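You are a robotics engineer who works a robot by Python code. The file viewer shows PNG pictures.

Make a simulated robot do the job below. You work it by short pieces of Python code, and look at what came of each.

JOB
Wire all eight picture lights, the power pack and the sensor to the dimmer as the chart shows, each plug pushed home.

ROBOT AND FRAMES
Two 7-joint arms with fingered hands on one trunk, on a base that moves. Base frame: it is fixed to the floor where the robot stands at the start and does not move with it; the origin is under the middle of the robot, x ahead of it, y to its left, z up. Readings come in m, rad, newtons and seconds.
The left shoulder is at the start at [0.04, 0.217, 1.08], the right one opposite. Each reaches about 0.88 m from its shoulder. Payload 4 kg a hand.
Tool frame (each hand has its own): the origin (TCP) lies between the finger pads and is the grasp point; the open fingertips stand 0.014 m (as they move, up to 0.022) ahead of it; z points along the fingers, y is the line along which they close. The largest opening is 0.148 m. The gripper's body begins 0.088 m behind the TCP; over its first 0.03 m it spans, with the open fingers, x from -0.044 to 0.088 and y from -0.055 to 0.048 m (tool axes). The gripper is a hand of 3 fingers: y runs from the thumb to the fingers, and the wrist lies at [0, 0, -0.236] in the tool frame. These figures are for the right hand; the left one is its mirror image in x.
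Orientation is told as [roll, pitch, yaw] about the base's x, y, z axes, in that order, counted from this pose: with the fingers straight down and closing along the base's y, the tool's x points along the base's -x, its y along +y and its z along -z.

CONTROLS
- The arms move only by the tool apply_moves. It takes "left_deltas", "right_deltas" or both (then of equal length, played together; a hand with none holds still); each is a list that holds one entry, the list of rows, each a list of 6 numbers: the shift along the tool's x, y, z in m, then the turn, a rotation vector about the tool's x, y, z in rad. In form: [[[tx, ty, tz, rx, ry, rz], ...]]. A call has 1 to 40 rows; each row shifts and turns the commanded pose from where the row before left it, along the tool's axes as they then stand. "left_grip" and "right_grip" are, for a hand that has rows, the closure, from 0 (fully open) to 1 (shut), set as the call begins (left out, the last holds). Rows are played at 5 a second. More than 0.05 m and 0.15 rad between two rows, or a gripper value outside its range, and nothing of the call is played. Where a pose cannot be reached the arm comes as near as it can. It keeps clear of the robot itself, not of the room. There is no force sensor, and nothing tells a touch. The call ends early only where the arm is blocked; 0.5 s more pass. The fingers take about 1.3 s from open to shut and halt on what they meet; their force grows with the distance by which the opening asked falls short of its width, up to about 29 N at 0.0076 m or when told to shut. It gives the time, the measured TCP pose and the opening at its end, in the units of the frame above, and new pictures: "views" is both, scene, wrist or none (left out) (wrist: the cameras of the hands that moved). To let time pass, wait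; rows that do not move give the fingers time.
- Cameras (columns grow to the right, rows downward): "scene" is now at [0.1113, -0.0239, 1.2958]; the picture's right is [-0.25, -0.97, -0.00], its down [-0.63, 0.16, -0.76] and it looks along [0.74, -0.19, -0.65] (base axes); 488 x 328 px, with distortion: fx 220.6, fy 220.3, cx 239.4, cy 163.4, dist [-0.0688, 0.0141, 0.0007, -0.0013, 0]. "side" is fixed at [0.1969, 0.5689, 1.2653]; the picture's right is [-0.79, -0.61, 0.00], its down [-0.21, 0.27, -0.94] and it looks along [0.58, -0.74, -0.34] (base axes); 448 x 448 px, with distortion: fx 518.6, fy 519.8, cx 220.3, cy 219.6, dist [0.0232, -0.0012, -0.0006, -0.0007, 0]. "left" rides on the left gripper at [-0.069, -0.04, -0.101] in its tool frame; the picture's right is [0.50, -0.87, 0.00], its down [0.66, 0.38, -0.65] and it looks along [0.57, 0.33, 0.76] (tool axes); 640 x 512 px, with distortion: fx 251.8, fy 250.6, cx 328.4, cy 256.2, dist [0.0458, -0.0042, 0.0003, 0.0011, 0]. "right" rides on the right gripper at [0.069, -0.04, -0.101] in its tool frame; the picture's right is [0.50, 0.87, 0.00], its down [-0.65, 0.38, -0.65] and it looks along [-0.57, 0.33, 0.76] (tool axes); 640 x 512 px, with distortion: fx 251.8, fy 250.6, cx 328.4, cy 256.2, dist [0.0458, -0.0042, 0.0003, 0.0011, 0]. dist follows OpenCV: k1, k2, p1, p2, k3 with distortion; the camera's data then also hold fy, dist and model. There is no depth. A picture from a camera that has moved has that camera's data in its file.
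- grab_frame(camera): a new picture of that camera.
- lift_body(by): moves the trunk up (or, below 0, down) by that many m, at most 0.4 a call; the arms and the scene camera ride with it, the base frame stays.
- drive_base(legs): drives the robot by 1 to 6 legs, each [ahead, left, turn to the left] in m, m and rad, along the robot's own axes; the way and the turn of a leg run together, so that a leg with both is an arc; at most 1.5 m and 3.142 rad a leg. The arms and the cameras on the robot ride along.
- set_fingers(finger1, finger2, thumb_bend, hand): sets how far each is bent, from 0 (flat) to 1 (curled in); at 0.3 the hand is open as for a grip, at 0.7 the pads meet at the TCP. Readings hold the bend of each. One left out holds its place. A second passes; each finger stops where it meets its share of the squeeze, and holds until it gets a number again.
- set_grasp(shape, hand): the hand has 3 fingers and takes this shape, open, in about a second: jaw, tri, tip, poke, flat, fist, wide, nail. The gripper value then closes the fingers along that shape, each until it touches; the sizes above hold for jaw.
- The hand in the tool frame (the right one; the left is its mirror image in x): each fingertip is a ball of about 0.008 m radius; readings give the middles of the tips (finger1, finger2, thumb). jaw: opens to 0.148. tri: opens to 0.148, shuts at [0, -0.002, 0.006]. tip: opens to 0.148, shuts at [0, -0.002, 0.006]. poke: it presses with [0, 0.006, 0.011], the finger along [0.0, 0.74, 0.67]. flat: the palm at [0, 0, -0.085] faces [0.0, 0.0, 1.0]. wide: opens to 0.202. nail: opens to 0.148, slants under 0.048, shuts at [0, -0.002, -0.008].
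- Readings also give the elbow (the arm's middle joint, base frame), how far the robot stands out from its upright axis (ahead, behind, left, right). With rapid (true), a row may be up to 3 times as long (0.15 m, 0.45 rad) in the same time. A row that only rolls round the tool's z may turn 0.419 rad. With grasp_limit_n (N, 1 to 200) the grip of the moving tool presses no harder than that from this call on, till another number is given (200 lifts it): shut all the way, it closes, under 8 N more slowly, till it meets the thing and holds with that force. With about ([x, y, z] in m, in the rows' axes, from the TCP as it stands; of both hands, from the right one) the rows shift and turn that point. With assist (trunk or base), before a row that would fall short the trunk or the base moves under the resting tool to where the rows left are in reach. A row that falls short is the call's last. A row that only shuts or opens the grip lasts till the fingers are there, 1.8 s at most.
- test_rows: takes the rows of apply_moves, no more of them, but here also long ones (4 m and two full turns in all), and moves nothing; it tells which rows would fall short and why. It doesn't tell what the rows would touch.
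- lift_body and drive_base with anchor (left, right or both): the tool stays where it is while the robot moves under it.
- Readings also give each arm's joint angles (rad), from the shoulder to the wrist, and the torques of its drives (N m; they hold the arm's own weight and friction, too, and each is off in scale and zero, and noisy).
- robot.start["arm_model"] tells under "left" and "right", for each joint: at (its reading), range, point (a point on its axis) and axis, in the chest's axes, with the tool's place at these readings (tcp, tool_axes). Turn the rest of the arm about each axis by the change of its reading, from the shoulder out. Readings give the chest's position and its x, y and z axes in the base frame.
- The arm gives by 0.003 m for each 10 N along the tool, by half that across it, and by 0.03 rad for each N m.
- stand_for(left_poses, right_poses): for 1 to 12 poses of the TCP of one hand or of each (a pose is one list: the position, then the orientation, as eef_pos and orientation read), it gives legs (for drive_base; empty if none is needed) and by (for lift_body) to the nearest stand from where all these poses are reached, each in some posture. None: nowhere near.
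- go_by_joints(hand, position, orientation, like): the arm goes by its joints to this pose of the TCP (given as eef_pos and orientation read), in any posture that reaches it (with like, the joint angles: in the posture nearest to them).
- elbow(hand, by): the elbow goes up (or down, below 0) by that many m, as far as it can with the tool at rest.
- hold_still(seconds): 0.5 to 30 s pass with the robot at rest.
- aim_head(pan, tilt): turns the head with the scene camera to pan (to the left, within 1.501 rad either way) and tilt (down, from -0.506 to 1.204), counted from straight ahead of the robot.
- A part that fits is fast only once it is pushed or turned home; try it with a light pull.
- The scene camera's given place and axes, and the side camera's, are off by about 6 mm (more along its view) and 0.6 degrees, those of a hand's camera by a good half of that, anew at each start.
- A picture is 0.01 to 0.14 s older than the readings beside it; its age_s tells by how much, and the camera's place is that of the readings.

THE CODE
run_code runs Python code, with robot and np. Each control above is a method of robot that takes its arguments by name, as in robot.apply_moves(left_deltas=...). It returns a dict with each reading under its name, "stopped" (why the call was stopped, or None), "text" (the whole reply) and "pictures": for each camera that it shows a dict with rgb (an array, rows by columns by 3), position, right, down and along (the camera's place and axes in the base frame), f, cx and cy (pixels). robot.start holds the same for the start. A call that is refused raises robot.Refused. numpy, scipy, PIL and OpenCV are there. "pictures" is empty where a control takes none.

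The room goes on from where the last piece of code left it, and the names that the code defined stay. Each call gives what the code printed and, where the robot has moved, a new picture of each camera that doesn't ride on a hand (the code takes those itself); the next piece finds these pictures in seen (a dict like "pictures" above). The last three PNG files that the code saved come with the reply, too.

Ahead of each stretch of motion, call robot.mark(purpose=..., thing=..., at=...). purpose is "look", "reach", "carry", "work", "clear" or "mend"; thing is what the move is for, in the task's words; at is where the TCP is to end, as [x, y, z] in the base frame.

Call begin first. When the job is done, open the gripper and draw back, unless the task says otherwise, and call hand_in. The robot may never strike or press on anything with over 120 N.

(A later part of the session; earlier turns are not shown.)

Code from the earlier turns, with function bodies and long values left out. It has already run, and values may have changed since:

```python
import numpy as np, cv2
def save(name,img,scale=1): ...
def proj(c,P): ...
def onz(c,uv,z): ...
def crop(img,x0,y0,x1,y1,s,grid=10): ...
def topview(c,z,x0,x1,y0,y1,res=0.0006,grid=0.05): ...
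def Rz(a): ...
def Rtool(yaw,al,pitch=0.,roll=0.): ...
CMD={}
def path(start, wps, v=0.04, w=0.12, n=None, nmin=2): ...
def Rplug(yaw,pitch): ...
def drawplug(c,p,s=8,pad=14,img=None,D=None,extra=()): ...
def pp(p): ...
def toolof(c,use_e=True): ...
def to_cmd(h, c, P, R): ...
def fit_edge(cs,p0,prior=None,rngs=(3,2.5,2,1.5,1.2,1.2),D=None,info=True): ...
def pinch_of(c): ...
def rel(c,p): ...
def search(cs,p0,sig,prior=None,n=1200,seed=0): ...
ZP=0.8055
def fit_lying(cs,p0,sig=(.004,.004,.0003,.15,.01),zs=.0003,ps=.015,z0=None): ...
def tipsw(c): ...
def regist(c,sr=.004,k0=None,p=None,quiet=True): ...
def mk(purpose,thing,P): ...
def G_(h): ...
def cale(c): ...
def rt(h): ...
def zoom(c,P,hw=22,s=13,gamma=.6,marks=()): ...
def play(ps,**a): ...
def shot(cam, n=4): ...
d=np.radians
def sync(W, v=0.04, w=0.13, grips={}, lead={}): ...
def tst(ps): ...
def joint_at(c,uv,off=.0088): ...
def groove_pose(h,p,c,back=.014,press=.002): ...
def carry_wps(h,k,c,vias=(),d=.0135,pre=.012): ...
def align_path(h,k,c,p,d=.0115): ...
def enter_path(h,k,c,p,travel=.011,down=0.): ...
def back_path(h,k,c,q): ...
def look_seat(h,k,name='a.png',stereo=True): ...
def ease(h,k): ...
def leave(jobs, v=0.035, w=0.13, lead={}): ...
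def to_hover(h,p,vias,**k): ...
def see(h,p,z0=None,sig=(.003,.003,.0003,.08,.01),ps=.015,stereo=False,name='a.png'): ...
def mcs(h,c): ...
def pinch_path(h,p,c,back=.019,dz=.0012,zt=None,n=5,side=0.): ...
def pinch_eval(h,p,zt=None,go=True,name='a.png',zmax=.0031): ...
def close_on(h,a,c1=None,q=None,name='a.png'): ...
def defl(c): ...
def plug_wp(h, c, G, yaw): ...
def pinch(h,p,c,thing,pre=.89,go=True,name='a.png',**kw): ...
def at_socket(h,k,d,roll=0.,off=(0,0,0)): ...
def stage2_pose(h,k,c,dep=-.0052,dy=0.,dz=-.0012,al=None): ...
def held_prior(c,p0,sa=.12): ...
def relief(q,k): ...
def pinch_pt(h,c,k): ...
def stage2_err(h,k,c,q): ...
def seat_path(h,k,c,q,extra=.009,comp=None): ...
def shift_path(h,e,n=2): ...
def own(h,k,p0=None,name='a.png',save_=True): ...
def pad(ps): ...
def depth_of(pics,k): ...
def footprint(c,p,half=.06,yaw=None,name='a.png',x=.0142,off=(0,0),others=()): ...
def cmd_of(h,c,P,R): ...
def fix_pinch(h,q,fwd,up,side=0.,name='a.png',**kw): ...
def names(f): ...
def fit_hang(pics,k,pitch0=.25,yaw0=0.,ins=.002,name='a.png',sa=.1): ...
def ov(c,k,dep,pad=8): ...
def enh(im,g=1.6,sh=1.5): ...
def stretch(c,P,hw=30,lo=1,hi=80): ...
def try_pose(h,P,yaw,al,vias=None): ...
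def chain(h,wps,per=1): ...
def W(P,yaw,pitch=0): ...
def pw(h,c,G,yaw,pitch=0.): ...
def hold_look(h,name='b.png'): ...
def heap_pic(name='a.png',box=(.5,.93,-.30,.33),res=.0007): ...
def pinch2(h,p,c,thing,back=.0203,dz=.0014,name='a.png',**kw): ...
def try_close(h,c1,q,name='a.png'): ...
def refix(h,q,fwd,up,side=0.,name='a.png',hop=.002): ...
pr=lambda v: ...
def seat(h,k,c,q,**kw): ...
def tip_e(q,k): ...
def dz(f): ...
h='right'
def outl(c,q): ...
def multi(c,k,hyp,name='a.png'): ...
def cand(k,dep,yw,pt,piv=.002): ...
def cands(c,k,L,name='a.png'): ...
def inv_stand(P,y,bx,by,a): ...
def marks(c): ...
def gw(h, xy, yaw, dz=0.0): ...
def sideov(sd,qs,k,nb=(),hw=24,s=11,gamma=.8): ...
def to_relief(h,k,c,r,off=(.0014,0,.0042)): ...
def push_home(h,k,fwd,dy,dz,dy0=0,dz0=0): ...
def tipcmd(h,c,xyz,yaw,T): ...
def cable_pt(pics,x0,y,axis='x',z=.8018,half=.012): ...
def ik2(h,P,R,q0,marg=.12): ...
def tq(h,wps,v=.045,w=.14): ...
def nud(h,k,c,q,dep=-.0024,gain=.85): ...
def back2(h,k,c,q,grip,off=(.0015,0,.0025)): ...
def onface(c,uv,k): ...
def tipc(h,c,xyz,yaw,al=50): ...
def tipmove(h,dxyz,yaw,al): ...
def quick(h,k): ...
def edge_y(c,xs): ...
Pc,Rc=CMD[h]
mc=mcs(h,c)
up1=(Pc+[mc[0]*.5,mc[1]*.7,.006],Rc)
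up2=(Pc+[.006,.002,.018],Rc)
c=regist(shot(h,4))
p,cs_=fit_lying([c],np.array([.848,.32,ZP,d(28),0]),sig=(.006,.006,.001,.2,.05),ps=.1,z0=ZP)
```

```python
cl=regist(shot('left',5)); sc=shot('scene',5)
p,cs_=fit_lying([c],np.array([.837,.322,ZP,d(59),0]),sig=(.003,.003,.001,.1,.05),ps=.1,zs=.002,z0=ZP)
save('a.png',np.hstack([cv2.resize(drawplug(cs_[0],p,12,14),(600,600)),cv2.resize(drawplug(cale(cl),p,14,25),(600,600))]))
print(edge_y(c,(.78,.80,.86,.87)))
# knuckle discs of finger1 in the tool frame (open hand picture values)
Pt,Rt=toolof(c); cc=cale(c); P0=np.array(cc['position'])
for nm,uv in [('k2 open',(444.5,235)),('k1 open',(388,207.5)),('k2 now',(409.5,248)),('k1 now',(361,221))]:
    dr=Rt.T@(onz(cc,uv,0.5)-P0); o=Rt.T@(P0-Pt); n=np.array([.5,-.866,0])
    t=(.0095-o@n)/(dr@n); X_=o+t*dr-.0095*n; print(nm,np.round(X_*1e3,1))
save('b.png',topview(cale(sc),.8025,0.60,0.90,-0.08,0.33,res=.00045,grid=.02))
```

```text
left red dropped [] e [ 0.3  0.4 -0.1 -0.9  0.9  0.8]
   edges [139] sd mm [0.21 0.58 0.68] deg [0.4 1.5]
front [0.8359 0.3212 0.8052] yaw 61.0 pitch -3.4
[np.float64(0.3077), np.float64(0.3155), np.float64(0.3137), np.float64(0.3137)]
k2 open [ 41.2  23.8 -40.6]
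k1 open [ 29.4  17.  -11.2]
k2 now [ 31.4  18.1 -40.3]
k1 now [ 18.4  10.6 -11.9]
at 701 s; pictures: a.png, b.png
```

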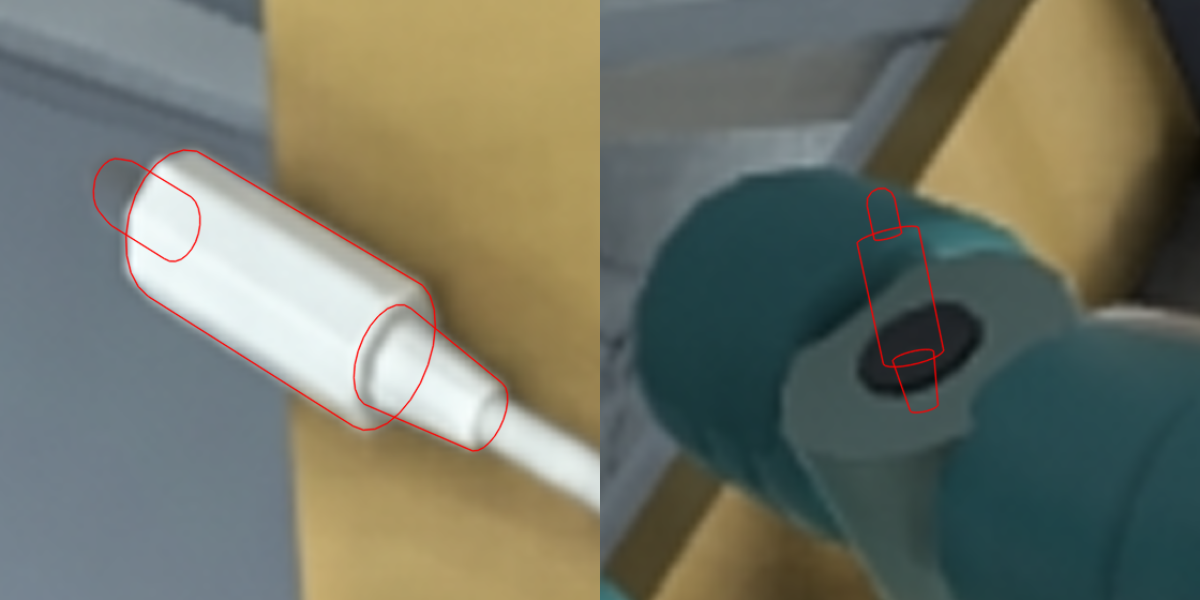

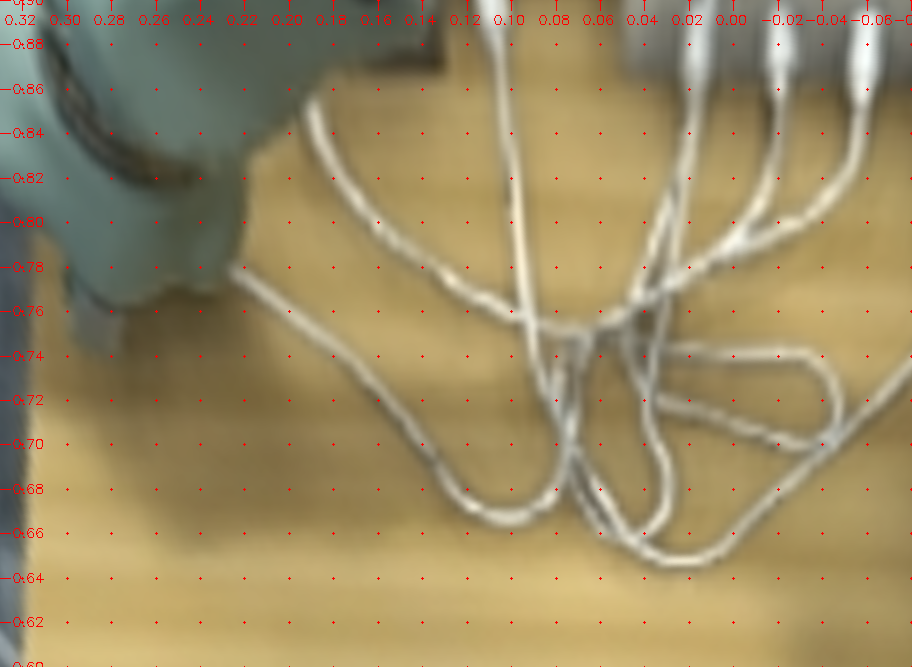

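```python
def f1pose(h,c,F,yaw,al,roll,tip=(.0148,.0079,.006)):
    R=Rtool(d(yaw),d(al),0.,d(roll)); return to_cmd(h,c,np.array(F)-R@np.array(tip),R)
X=Rz(p[3])[:,0]; Y=Rz(p[3])[:,1]
G=p[:3]-.0205*X
F0=G-.0158*Y; F0[2]=.8080
tp=(.016,.0085,.006)
A1=f1pose(h,c,F0+[-.004,-.006,.022],57,45,0,tp); A2=f1pose(h,c,F0+[0,0,.008],57,45,0,tp); A3=f1pose(h,c,F0,57,45,0,tp)
ps=path(CMD[h],[A1,A2,A3],.025,.12)
print(len(ps),tst({h:ps}))
play({h:ps},right_grip=.875)
c=regist(shot(h,4)); print(np.round(tipsw(c),4).tolist(),rt(h),np.round(mcs(h,c)*1e3,1),defl(c))
q,cs_=fit_lying([c],p,sig=(.002,.002,.001,.06,.05),ps=.1,zs=.002,z0=ZP)
print(rel(c,q))
save('a.png',np.hstack([cv2.resize(drawplug(cs_[0],q,12,16),(560,560)),cv2.resize(c['rgb'],(700,560))]))
```

```text
5 rows: every row is in reach
right fingertips at the last pose, as now bent (base frame): [[0.833, 0.306, 0.814], [0.822, 0.31, 0.812], [0.836, 0.318, 0.827]]
5 True
  right t=703.1 m-c [ 2.1 -1.9  0.6] q [ 1.41  0.14 -1.86  1.21  1.16 -0.61 -2.26]
   right  dropped [] e [0. 0. 0. 0. 0. 0.]
[[0.8395, 0.2983, 0.8102], [0.8147, 0.3137, 0.809], [0.8359, 0.3205, 0.8272]] r [16.3 16.7] t [1.2 0.1] z [5.8 6.2] [ 1.2  0.1 -0.1] 0.8
   edges [93] sd mm [0.26 0.55 0.78] deg [1.7 3.1]
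front [0.8359 0.3229 0.8046] yaw 60.3 pitch 0.8
ahead 19.0 side -0.7 up -5.2 | alpha 44.3 yaw-in-hand -3.2
at 703 s; pictures: scene, side, a.png
```

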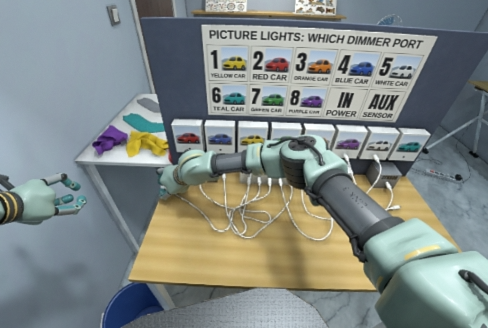

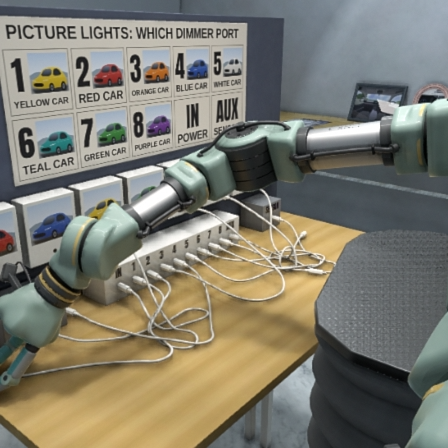

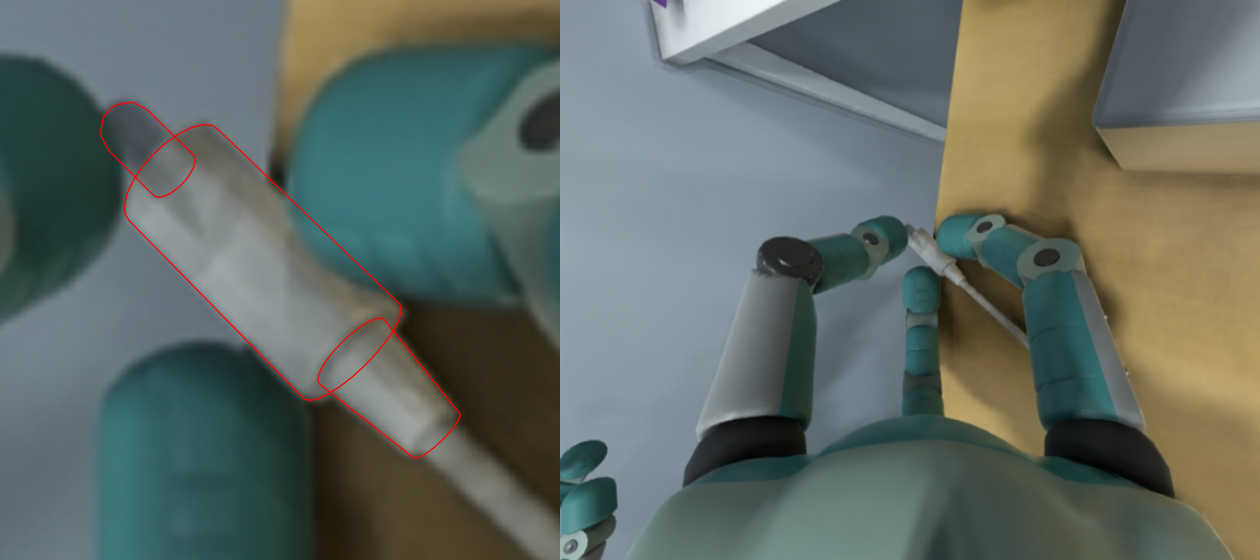

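```python
def f1move(h,dxyz,yaw,al,roll,tip=(.0148,.0079,.006)):
    Pc,Rc=CMD[h]; R=Rtool(d(yaw),d(al),0.,d(roll)); t=np.array(tip); return (Pc+Rc@t+np.array(dxyz)-R@t,R)
u=np.array([-.875,.485,0])
wps=[f1move(h,np.array([0,0,-.0026])+.002*u,57,45,0),f1move(h,np.array([0,0,-.0028])+.012*u,56,44,-2),f1move(h,np.array([0,0,-.0028])+.026*u,55,43,-8)]
play({h:path(CMD[h],wps,.008,.06,n=7)},right_grip=.885)
c=regist(shot(h,4)); print(np.round(tipsw(c),4).tolist(),rt(h),np.round(mcs(h,c)*1e3,1),defl(c))
g=q.copy(); g[:3]+=.024*u; g[3]+=d(4)
q,cs_=fit_lying([c],g,sig=(.003,.003,.001,.08,.08),ps=.15,zs=.002,z0=ZP-.001)
print(rel(c,q), edge_y(c,(.84,.85,.86)))
save('a.png',np.hstack([cv2.resize(drawplug(cs_[0],q,12,16),(560,560)),cv2.resize(c['rgb'],(700,560))]))
cl=regist(shot('left',4)); save('b.png',zoom(cl,q[:3]-.02*Rz(q[3])[:,0],60,7,gamma=.8))
```

```text
right t=704.8 m-c [ 3.3 -2.6  2.1] q [ 1.41  0.07 -1.87  1.28  1.   -0.85 -2.  ]
   right  dropped [] e [0. 0. 0. 0. 0. 0.]
[[0.8156, 0.31, 0.8079], [0.7923, 0.3263, 0.805], [0.8116, 0.3337, 0.8228]] r [16.  15.7] t [0.6 1.4] z [6.3 5.5] [ 0.4 -1.1  1.2] 1.4
   edges [89] sd mm [0.35 0.75 1.03] deg [1.3 3.5]
front [0.81   0.3339 0.7994] yaw 68.3 pitch -13.9
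ahead 18.1 side -0.4 up -2.7 | alpha 55.5 yaw-in-hand -14.7 [np.float64(0.3157), np.float64(0.3155), np.float64(0.3153)]
   left red dropped [] e [ 0.3  0.4 -0.1 -0.8  0.8  0.7]
at 705 s; pictures: scene, side, a.png, b.png
```

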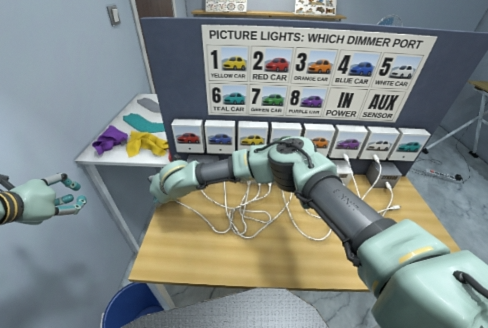

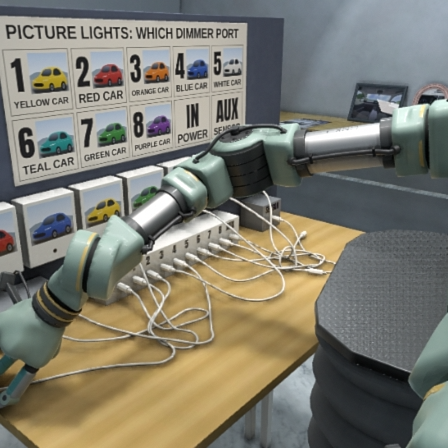

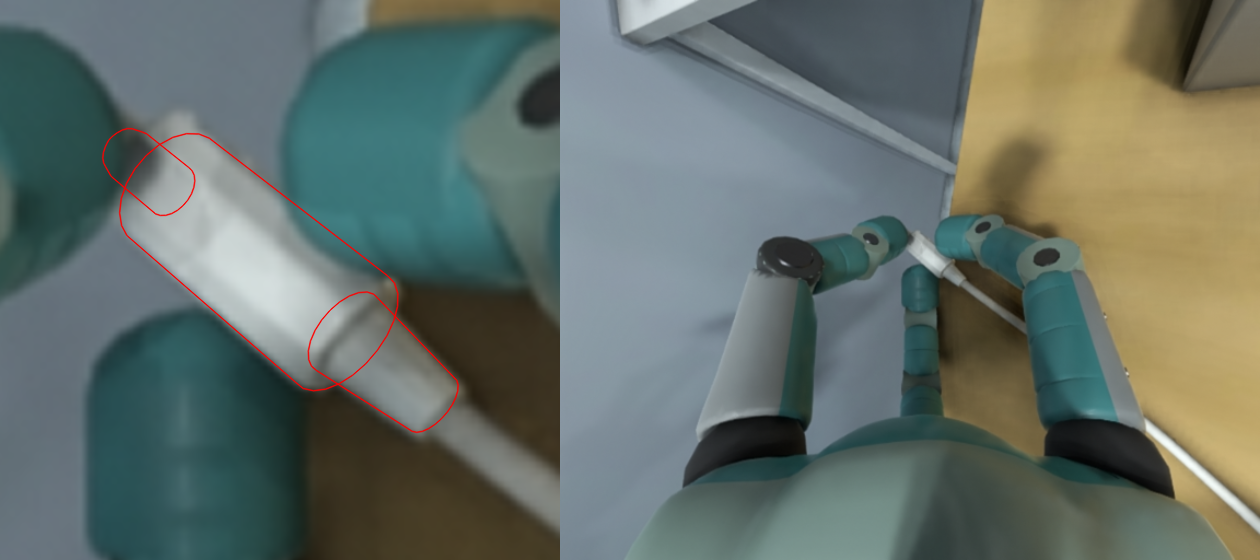

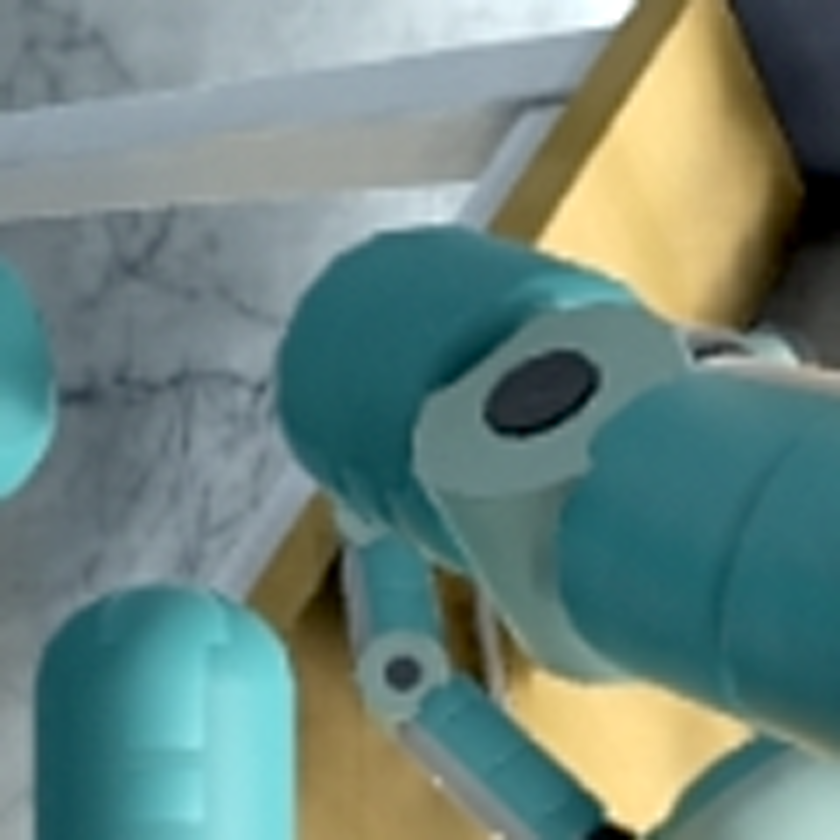

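```python
def edge_prior(c,ye):
    G,R=pinch_of(c); F1=tipsw(c)[0]
    def pr(p):
        X=Rplug(p[3],p[4])[:,0]; e=np.array([1.,0,0]); n=np.cross(e,X); n/=np.linalg.norm(n); n*=np.sign(n[2])
        dist=(p[:3]-np.array([.8,ye,.7995]))@n
        v=F1-p[:3]; df=np.linalg.norm(v-(v@X)*X)
        return np.array([(dist-.006)/.0007,(df-.0138)/.0008])
    return pr
dz('search')
res=[]; cs=[cale(c)]
for yw,pt,dy in [(68,-12,0),(62,-8,.001),(64,-18,.002)]:
    g=q.copy(); g[3]=d(yw); g[4]=d(pt); g[:3]=q[:3]-.025*Rplug(q[3],q[4])[:,0]+.025*Rplug(g[3],g[4])[:,0]+[0,dy,0]
    pr=edge_prior(c,.3162)
    q2=search(cs,g,(.0015,.0015,.0015,.05,.06),pr); q2=fit_edge(cs,q2,pr,rngs=(1.5,1.2,1.2))
    print(pp(q2),'|',rel(c,q2),np.round(pr(q2),1)); res.append(cv2.resize(drawplug(cs[0],q2,12,12),(600,600))); globals()['qq%d'%len(res)]=q2
save('a.png',np.hstack(res))
```

```text
search (cs, p0, sig, prior=None, n=1200, seed=0) V s np random default_rng|self seed CALL =>rg; np array|self p0 float CALL =>p0; np array|self sig float CALL =>sig; cs GET_ITER to L2 =>c; prep c CALL POP_TOP to L1 END_FOR POP_TOP <code object <lambda> at 0x7f0a29b04960, file "<string>", line 26> MAKE_FUNCTION =>mid; mid p0 None BINARY_SUBSCR -1 CALL 0 BINARY_SUBSCR =>mu; np diag|self sig 2 ** CALL =>C, p0; =>best; range 9 CALL GET_ITER EXTENDED_ARG to L11 =>it; it 5 bool(<) to L4 1.6 to L5 0.8 =>s; cs GET_ITER c SWAP BUILD_LIST SWAP GET_ITER to L7 =>c; outline c, best 1.5 ('step',) CALL_KW LIST_APPEND to L6 END_FOR POP_TOP =>os_; =>c; rg multivariate_normal|self mu, C n CALL =>M, mid; M 1 CALL =>V; sum V s BUILD_TUPLE <code object <genexpr> at 0x7f0a297a2780, file "<string>", line 30> MAKE_FUNCTION closure zip cs, os_ CALL GET_ITER CALL CALL =>sc; prior to L10 sc 0.35 np array|self V GET_ITER v SWAP BUILD_LIST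 SWAP GET_ITER to L9 =>v; np sum|self prior v CALL 2 ** CALL LIST_APPEND to L8 END_FOR POP_TOP SWAP =>v; CALL * - =>sc; np argsort|self sc UNARY_NEGATIVE CALL None n 16 // BINARY_SLICE =>el; M el BINARY_SUBSCR mean|self 0 CALL =>mu; np cov|self M el BINARY_SUBSCR T CALL 1.3 * np diag|self sig 0.015 * 2 ** CALL + =>C, mid; mu None BINARY_SUBSCR 1 CALL 0 BINARY_SUBSCR =>best; EXTENDED_ARG to L3 END_FOR POP_TOP best RETURN_VALUE SWAP POP_TOP SWAP =>c; RERAISE SWAP POP_TOP SWAP =>v; RERAISE
   edges [83] sd mm [0.2  0.44 0.65] deg [0.6 1.5]
front [0.8095 0.333  0.7992] yaw 70.5 pitch -19.6 | ahead 17.4 side 0.2 up -1.5 | alpha 61.2 yaw-in-hand -17.2 [-0.6 -0.4]
   edges [81] sd mm [0.21 0.45 0.66] deg [0.6 1.5]
front [0.8094 0.3329 0.7991] yaw 70.6 pitch -19.9 | ahead 17.3 side 0.2 up -1.5 | alpha 61.5 yaw-in-hand -17.3 [-0.6 -0.4]
   edges [83] sd mm [0.2  0.44 0.65] deg [0.6 1.5]
front [0.8095 0.333  0.7992] yaw 70.4 pitch -19.4 | ahead 17.4 side 0.2 up -1.5 | alpha 61.0 yaw-in-hand -17.1 [-0.6 -0.4]
at 705 s; pictures: a.png
```

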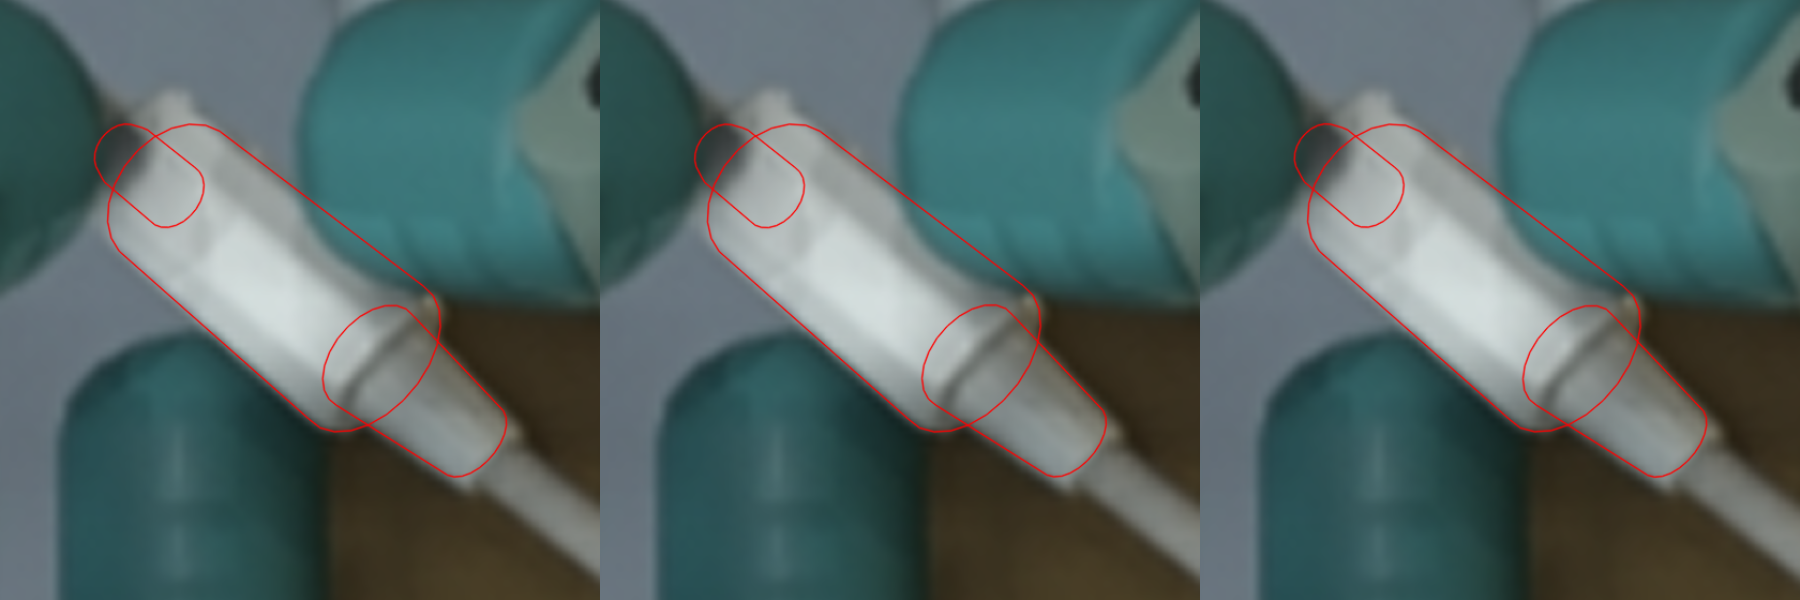

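```python
from scipy.optimize import least_squares
cc=cale(c)
ctr=proj(cc,q[:3]-.015*Rplug(q[3],q[4])[:,0]); print(ctr)
x0,y0=305,198
save('b.png',crop(np.clip((c['rgb'].astype(float)-50)*1.7,0,255).astype(np.uint8),x0,y0,x0+80,y0+75,13,grid=5))
```

```text
[340.6382 235.3655]
at 705 s; pictures: b.png
```

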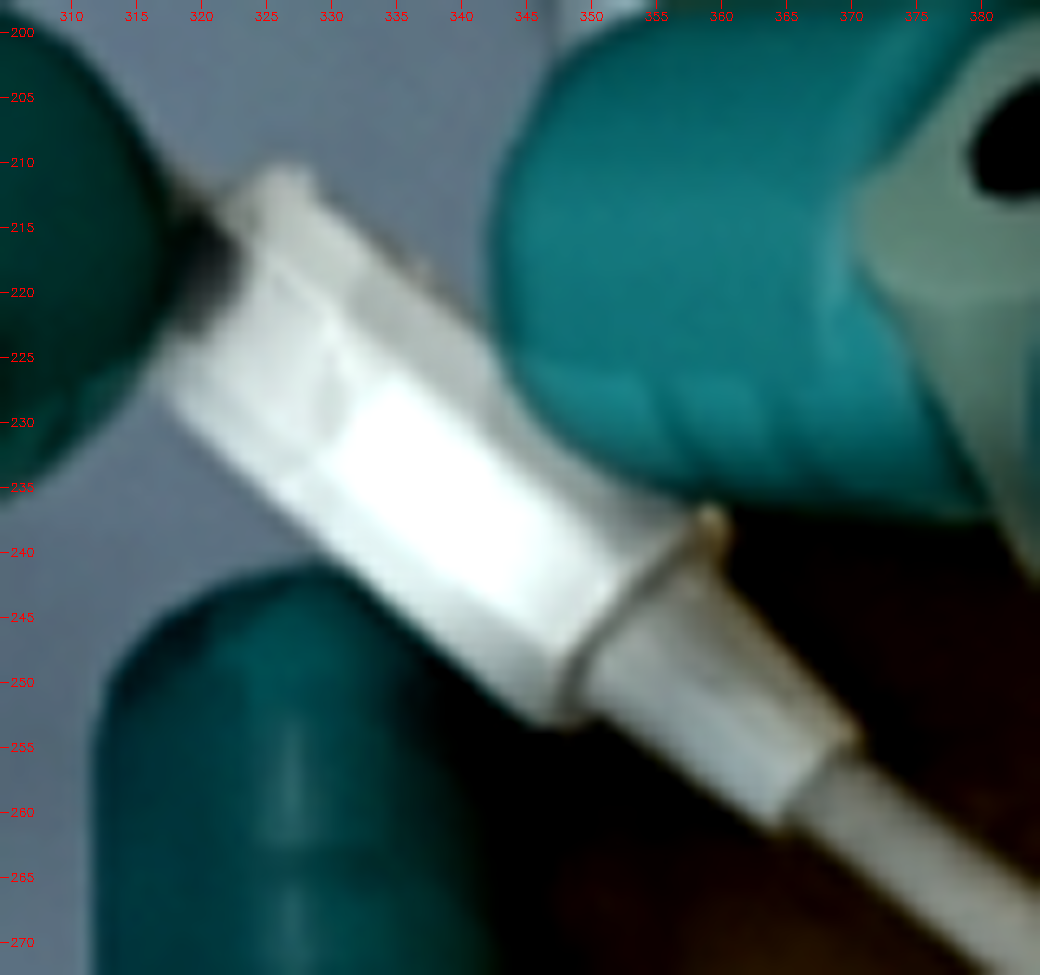

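```python
def ptfit(c,pts,p0,pr):
    cc=cale(c)
    def f(p):
        X=Rplug(p[3],p[4])[:,0]
        P=np.array([p[:3]-s*X for s in (0,.0251,.0361)])
        return np.r_[((proj(cc,P)-np.array(pts))/.5).ravel(),pr(p)]
    r=least_squares(f,p0,x_scale=[1e-3,1e-3,1e-3,.02,.02]); return r.x,np.round(r.fun,1)
q2,res=ptfit(c,[(322,218.5),(353.3,245),(367.7,258.2)],q,edge_prior(c,.3162))
print(pp(q2),'|',rel(c,q2),res)
save('a.png',cv2.resize(drawplug(cale(c),q2,12,12),(600,600)))
Pt,Rt=toolof(c)
for nm,v in [('k1 f2',(-28.4,16.4,-11.2)),('k2 f2',(-40.2,23.2,-40.6)),('k1 f1',(28.4,16.4,-11.2))]: print(nm,np.round(Pt+Rt@np.array(v)*1e-3,4))
```

```text
front [0.8127 0.3329 0.805 ] yaw 62.0 pitch -1.2 | ahead 17.1 side 0.6 up -1.2 | alpha 43.3 yaw-in-hand -6.9 [ 0.1 -0.1 -0.6  0.5  0.4 -0.3 -0.2 -0.3]
k1 f2 [0.7696 0.3195 0.8084]
k2 f2 [0.7437 0.307  0.8233]
k1 f1 [0.8157 0.2873 0.8165]
at 705 s; pictures: a.png
```

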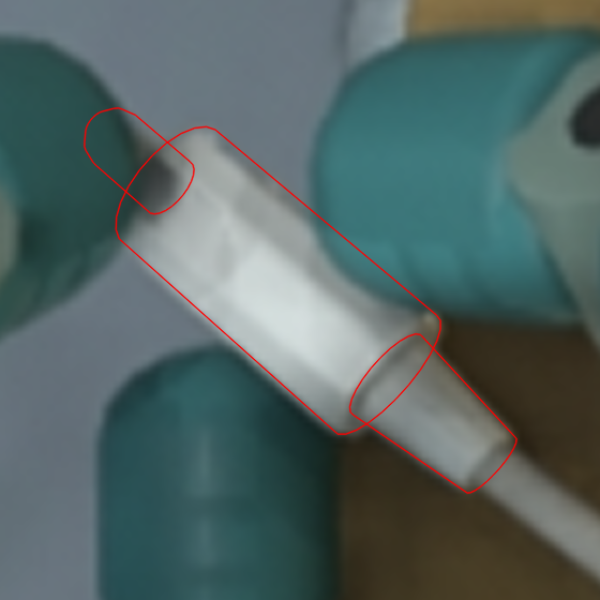

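```python
Xh=Rz(d(62))[:,0]
dv=.012*np.array([-.883,.47,0])-.0030*Xh+[0,0,-.0007]
wps=[f1move(h,dv*.6,53.5,43,-11),f1move(h,dv,52,43.5,-18.5)]
play({h:path(CMD[h],wps,.008,.06,n=5)},right_grip=.888)
c=regist(shot(h,5)); print(np.round(tipsw(c),4).tolist(),rt(h),np.round(mcs(h,c)*1e3,1),defl(c))
x0,y0=300,195
save('b.png',crop(np.clip((c['rgb'].astype(float)-40)*1.6,0,255).astype(np.uint8),x0,y0,x0+85,y0+80,12,grid=5))
```

```text
right t=706.4 m-c [ 1.7 -0.6  5.4] q [ 1.4  -0.01 -1.9   1.32  0.89 -1.12 -1.8 ]
   right  dropped [] e [0. 0. 0. 0. 0. 0.]
[[0.8025, 0.3131, 0.8074], [0.7817, 0.331, 0.7998], [0.7985, 0.34, 0.8202]] r [17.2 15.9] t [-0.9  0.4] z [6.  5.8] [-0.1  0.7  2.6] 2.5
at 707 s; pictures: scene, side, b.png
```

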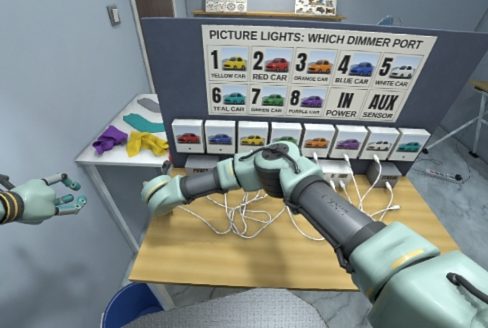

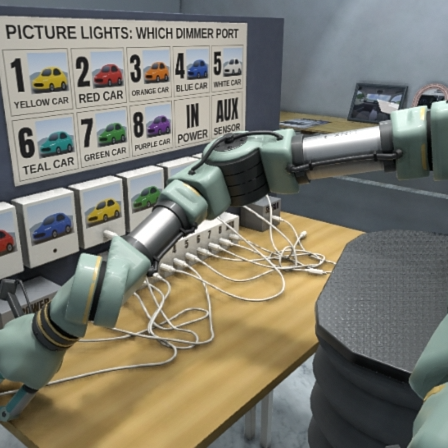

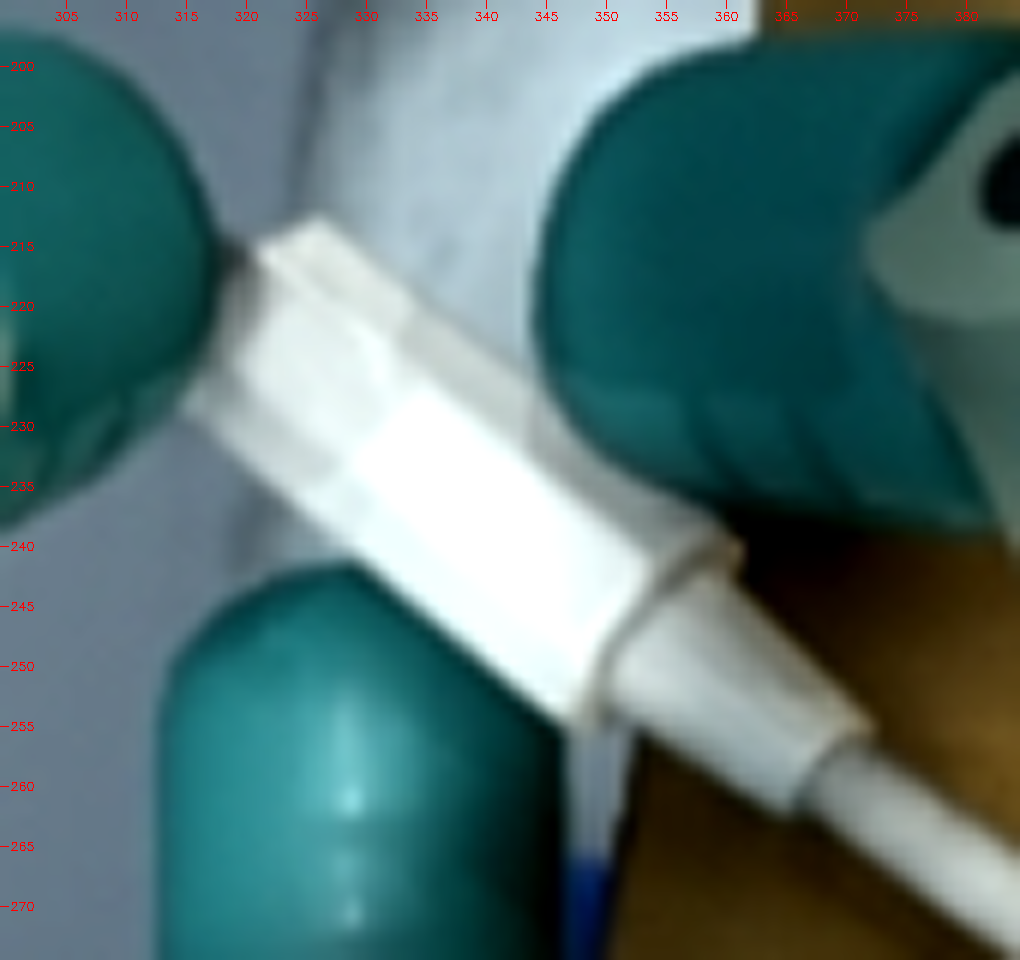

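```python
def cage_prior(c,s=.0008):
    F1=tipsw(c)[0]
    def pr(p):
        X=Rplug(p[3],p[4])[:,0]; v=F1-p[:3]; return np.array([(np.linalg.norm(v-(v@X)*X)-.0138)/s])
    return pr
pts=[(320.7,220.8),(354.3,247.5),(368.5,258.8)]
for pr in (edge_prior(c,.3165),cage_prior(c)):
    q3,res=ptfit(c,pts,q2,pr); print(pp(q3),'|',rel(c,q3),res)
save('a.png',cv2.resize(drawplug(cale(c),q3,12,12),(600,600)))
```

```text
front [0.8003 0.3369 0.805 ] yaw 60.7 pitch -0.9 | ahead 16.9 side 0.5 up 1.5 | alpha 41.7 yaw-in-hand -8.7 [ 0.3  0.2 -1.7 -1.3  1.3  1.  -0.3 -0.2]
front [0.8004 0.3374 0.804 ] yaw 60.4 pitch 1.2 | ahead 17.5 side -0.2 up 0.1 | alpha 39.9 yaw-in-hand -7.7 [ 0.3  0.1 -1.5 -1.2  1.3  0.9  0.6]
at 707 s; pictures: a.png
```

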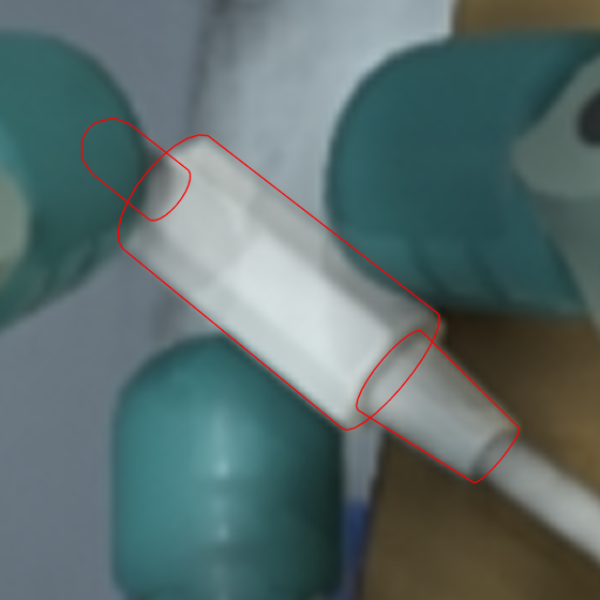

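```python
Xh=Rz(d(61))[:,0]
dv=.008*np.array([-.875,.485,0])-.0048*Xh+[0,0,.0003]
play({h:path(CMD[h],[f1move(h,dv,50,45.5,-19)],.006,.06,n=3)})
c=regist(shot(h,5)); print(np.round(tipsw(c),4).tolist(),rt(h),np.round(mcs(h,c)*1e3,1),defl(c))
save('b.png',crop(np.clip((c['rgb'].astype(float)-40)*1.6,0,255).astype(np.uint8),x0,y0,x0+85,y0+80,12,grid=5))
```

```text
right t=708.1 m-c [3.5 0.6 3.4] q [ 1.38 -0.01 -1.89  1.35  0.83 -1.18 -1.71]
   right  dropped [] e [0. 0. 0. 0. 0. 0.]
[[0.7953, 0.3145, 0.8089], [0.7752, 0.3312, 0.8007], [0.7917, 0.3401, 0.8213]] r [16.1 15.5] t [-0.1  0.1] z [5.8 5.2] [2.2 1.2 3. ] 1.0
at 708 s; pictures: scene, side, b.png
```

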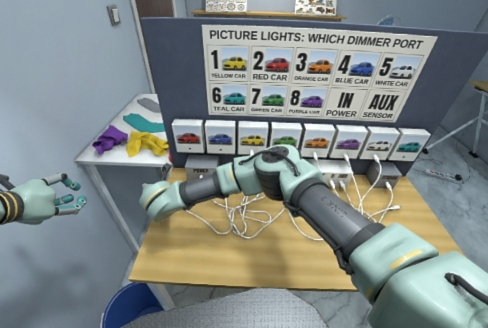

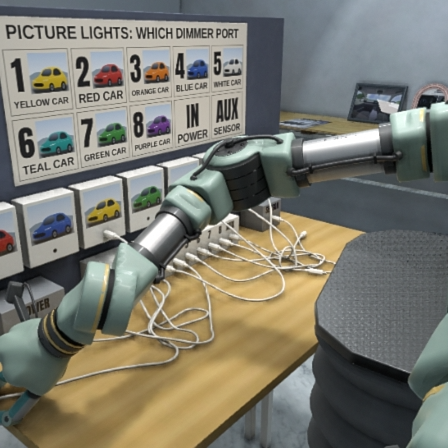

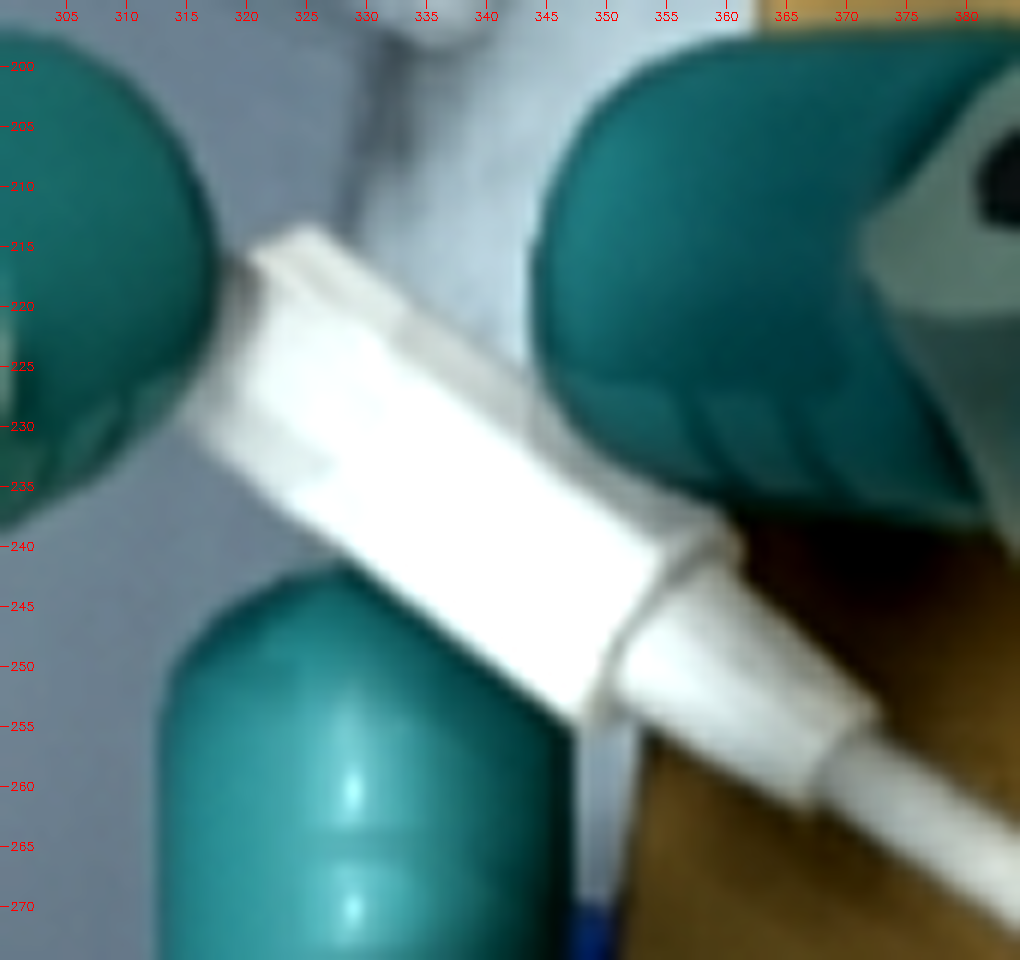

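```python
dv=-.0040*Xh+.003*np.array([-.875,.485,0])+[0,0,-.0004]
Pc,Rc=CMD[h]
play({h:[(Pc,Rc),(Pc+dv*.5,Rc),(Pc+dv,Rc)]},right_grip=.868)
c=regist(shot(h,5)); print(np.round(tipsw(c),4).tolist(),rt(h),np.round(mcs(h,c)*1e3,1),defl(c))
save('b.png',crop(np.clip((c['rgb'].astype(float)-40)*1.35,0,255).astype(np.uint8),x0,y0,x0+85,y0+80,12,grid=5))
```

```text
right t=709.7 m-c [2.4 0.9 3.7] q [ 1.37 -0.01 -1.89  1.38  0.83 -1.21 -1.68]
   right  dropped [] e [0. 0. 0. 0. 0. 0.]
[[0.7907, 0.3102, 0.808], [0.7695, 0.3305, 0.8003], [0.7879, 0.3386, 0.822]] r [17.9 16.2] t [-0.5  1.7] z [5.4 5.1] [1.8 0.9 2.6] 2.2
at 710 s; pictures: scene, side, b.png
```

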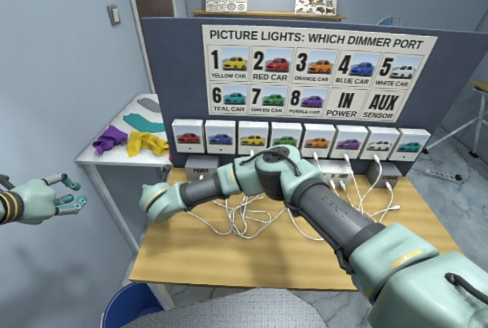

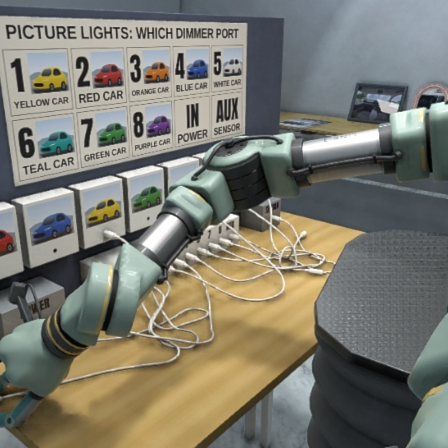

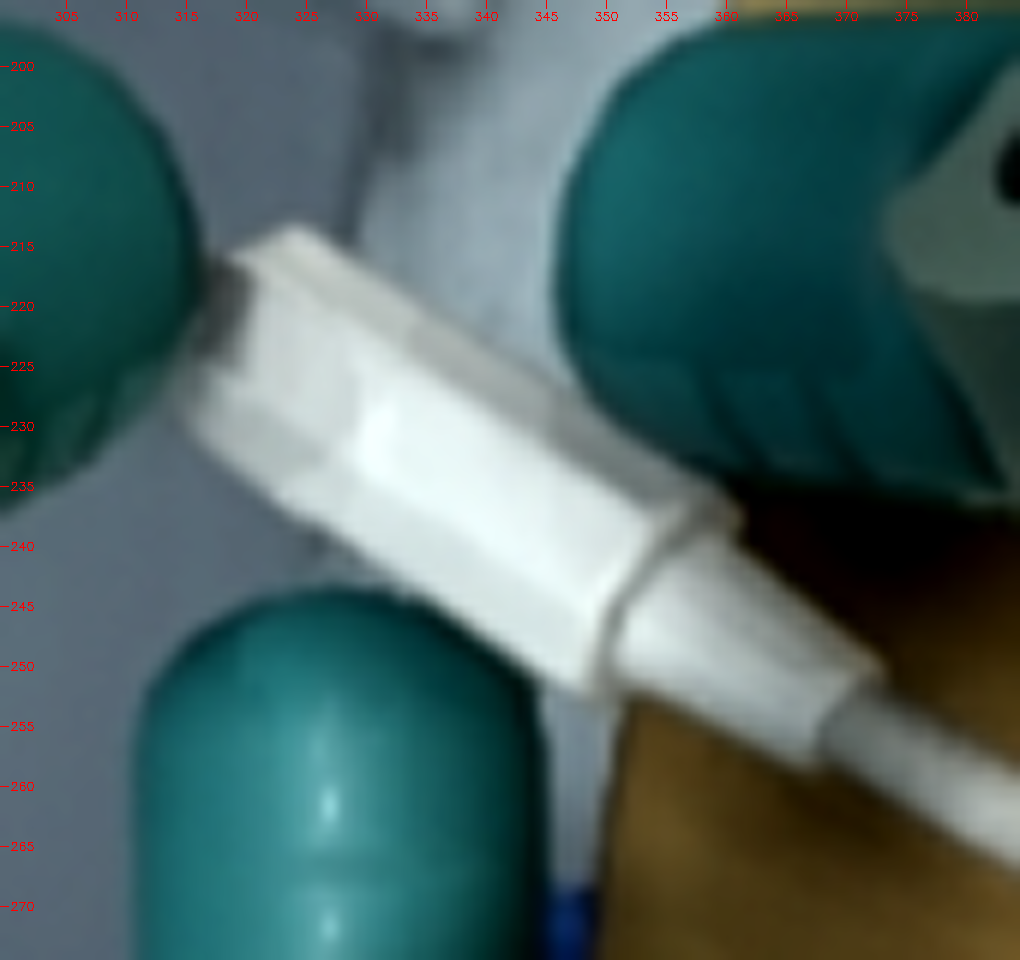

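```python
pts=[(319.2,221.5),(355.0,244.7),(369.8,254.3)]
for pr in (edge_prior(c,.3168),cage_prior(c)):
    q4,res=ptfit(c,pts,q3,pr); print(pp(q4),'|',rel(c,q4),res)
    X=Rplug(q4[3],q4[4])[:,0]; print('   tips behind front',np.round((q4[:3]-tipsw(c))@X*1e3,1))
save('a.png',cv2.resize(drawplug(cale(c),q4,12,12),(600,600)))
```

```text
front [0.7885 0.3358 0.8052] yaw 64.3 pitch 0.1 | ahead 17.5 side 1.2 up 0.7 | alpha 40.8 yaw-in-hand -13.9 [ 0.4  0.3 -2.2 -1.3  1.6  1.2 -0.4 -0.6]
   tips behind front [22.1 13.  -2.3]
front [0.7888 0.3365 0.8038] yaw 64.0 pitch 2.7 | ahead 18.3 side 0.3 up -1.3 | alpha 38.4 yaw-in-hand -12.8 [ 0.4  0.2 -2.  -1.3  1.6  1.   0.6]
   tips behind front [22.6 14.  -2.3]
at 710 s; pictures: a.png
```

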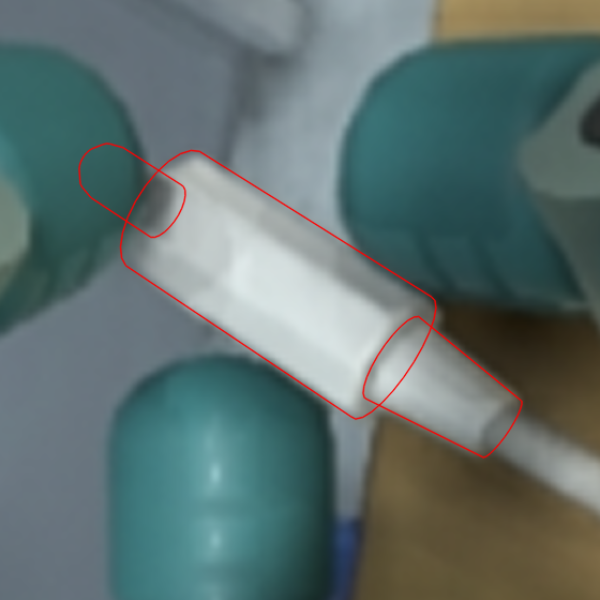

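```python
dv=.0055*np.array([-.9,.435,0])+[0,0,.0006]
play({h:path(CMD[h],[f1move(h,dv,51,52.5,-14.5,tip=(.016,.0085,.006))],.006,.06,n=3)})
c=regist(shot(h,5)); print(np.round(tipsw(c),4).tolist(),rt(h),np.round(mcs(h,c)*1e3,1),defl(c))
save('b.png',crop(np.clip((c['rgb'].astype(float)-40)*1.35,0,255).astype(np.uint8),x0,y0,x0+85,y0+80,12,grid=5))
```

```text
right t=710.8 m-c [2.9 1.5 3.6] q [ 1.32  0.07 -1.86  1.46  0.62 -1.11 -1.61]
   right  dropped [] e [0. 0. 0. 0. 0. 0.]
[[0.787, 0.313, 0.8096], [0.7638, 0.333, 0.8027], [0.7826, 0.339, 0.8274]] r [17.9 18. ] t [-0.5  0.8] z [5.4 5.4] [3.  1.4 3.7] -1.6
at 711 s; pictures: scene, side, b.png
```

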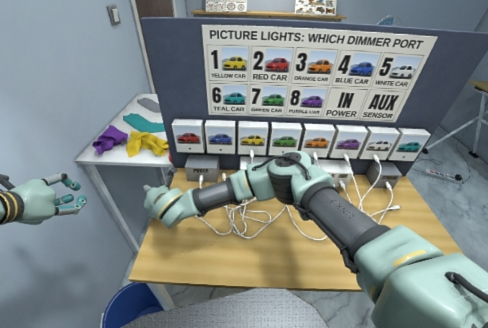

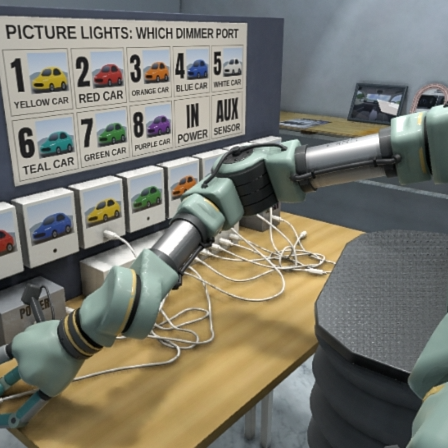

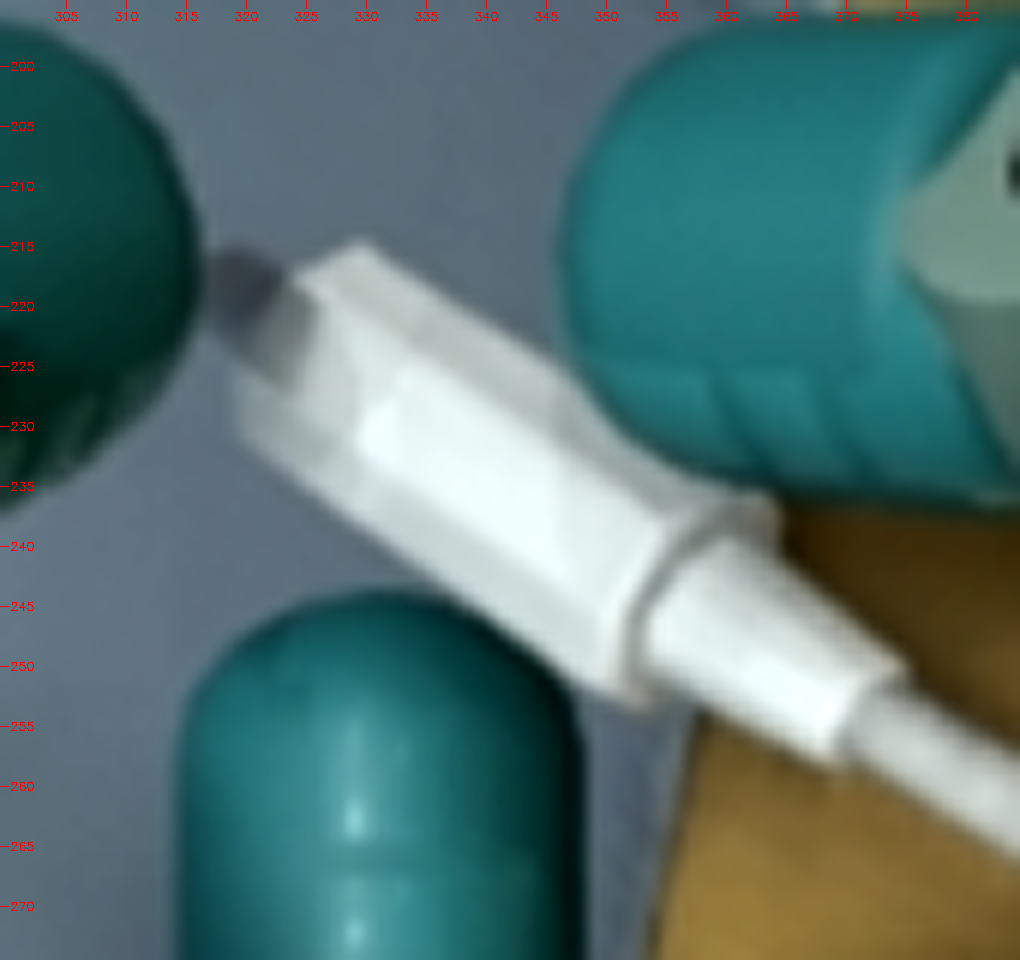

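```python
def cmove(h,dxyz,yaw,al,roll,t=(0,.0074,.006)):
    Pc,Rc=CMD[h]; R=Rtool(d(yaw),d(al),0.,d(roll)); t=np.array(t); return (Pc+Rc@t+np.array(dxyz)-R@t,R)
Pc,Rc=CMD[h]
wps=[cmove(h,(.001,0,.001),49,52.5,-14.5),cmove(h,(.003,-.003,.001),38,53,-15),cmove(h,(.0036,-.0048,-.0004),30,57,-18)]
ps=[(Pc,Rc),(Pc,Rc)]+path(CMD[h],wps,.008,.09)
if tst({h:ps}):
    play({h:ps},right_grip=.892)
    c=regist(shot(h,5)); print(np.round(tipsw(c),4).tolist(),rt(h),np.round(mcs(h,c)*1e3,1),defl(c))
    save('b.png',crop(np.clip((c['rgb'].astype(float)-40)*1.35,0,255).astype(np.uint8),x0,y0,x0+85,y0+80,12,grid=5))
```

```text
8 rows: every row is in reach
right fingertips at the last pose, as now bent (base frame): [[0.785, 0.303, 0.807], [0.771, 0.328, 0.798], [0.787, 0.329, 0.824]]
  right t=713.3 m-c [ 1.3 -0.6  0.7] q [ 1.21 -0.08 -1.8   1.35  0.65 -1.58 -1.31]
   right  dropped [] e [0. 0. 0. 0. 0. 0.]
[[0.7842, 0.3057, 0.8079], [0.7701, 0.3276, 0.797], [0.7855, 0.3291, 0.8219]] r [15.6 17.3] t [ 0.6 -1.3] z [5.7 6. ] [ 0.8 -0.7  0.4] -0.4
at 714 s; pictures: scene, side, b.png
```

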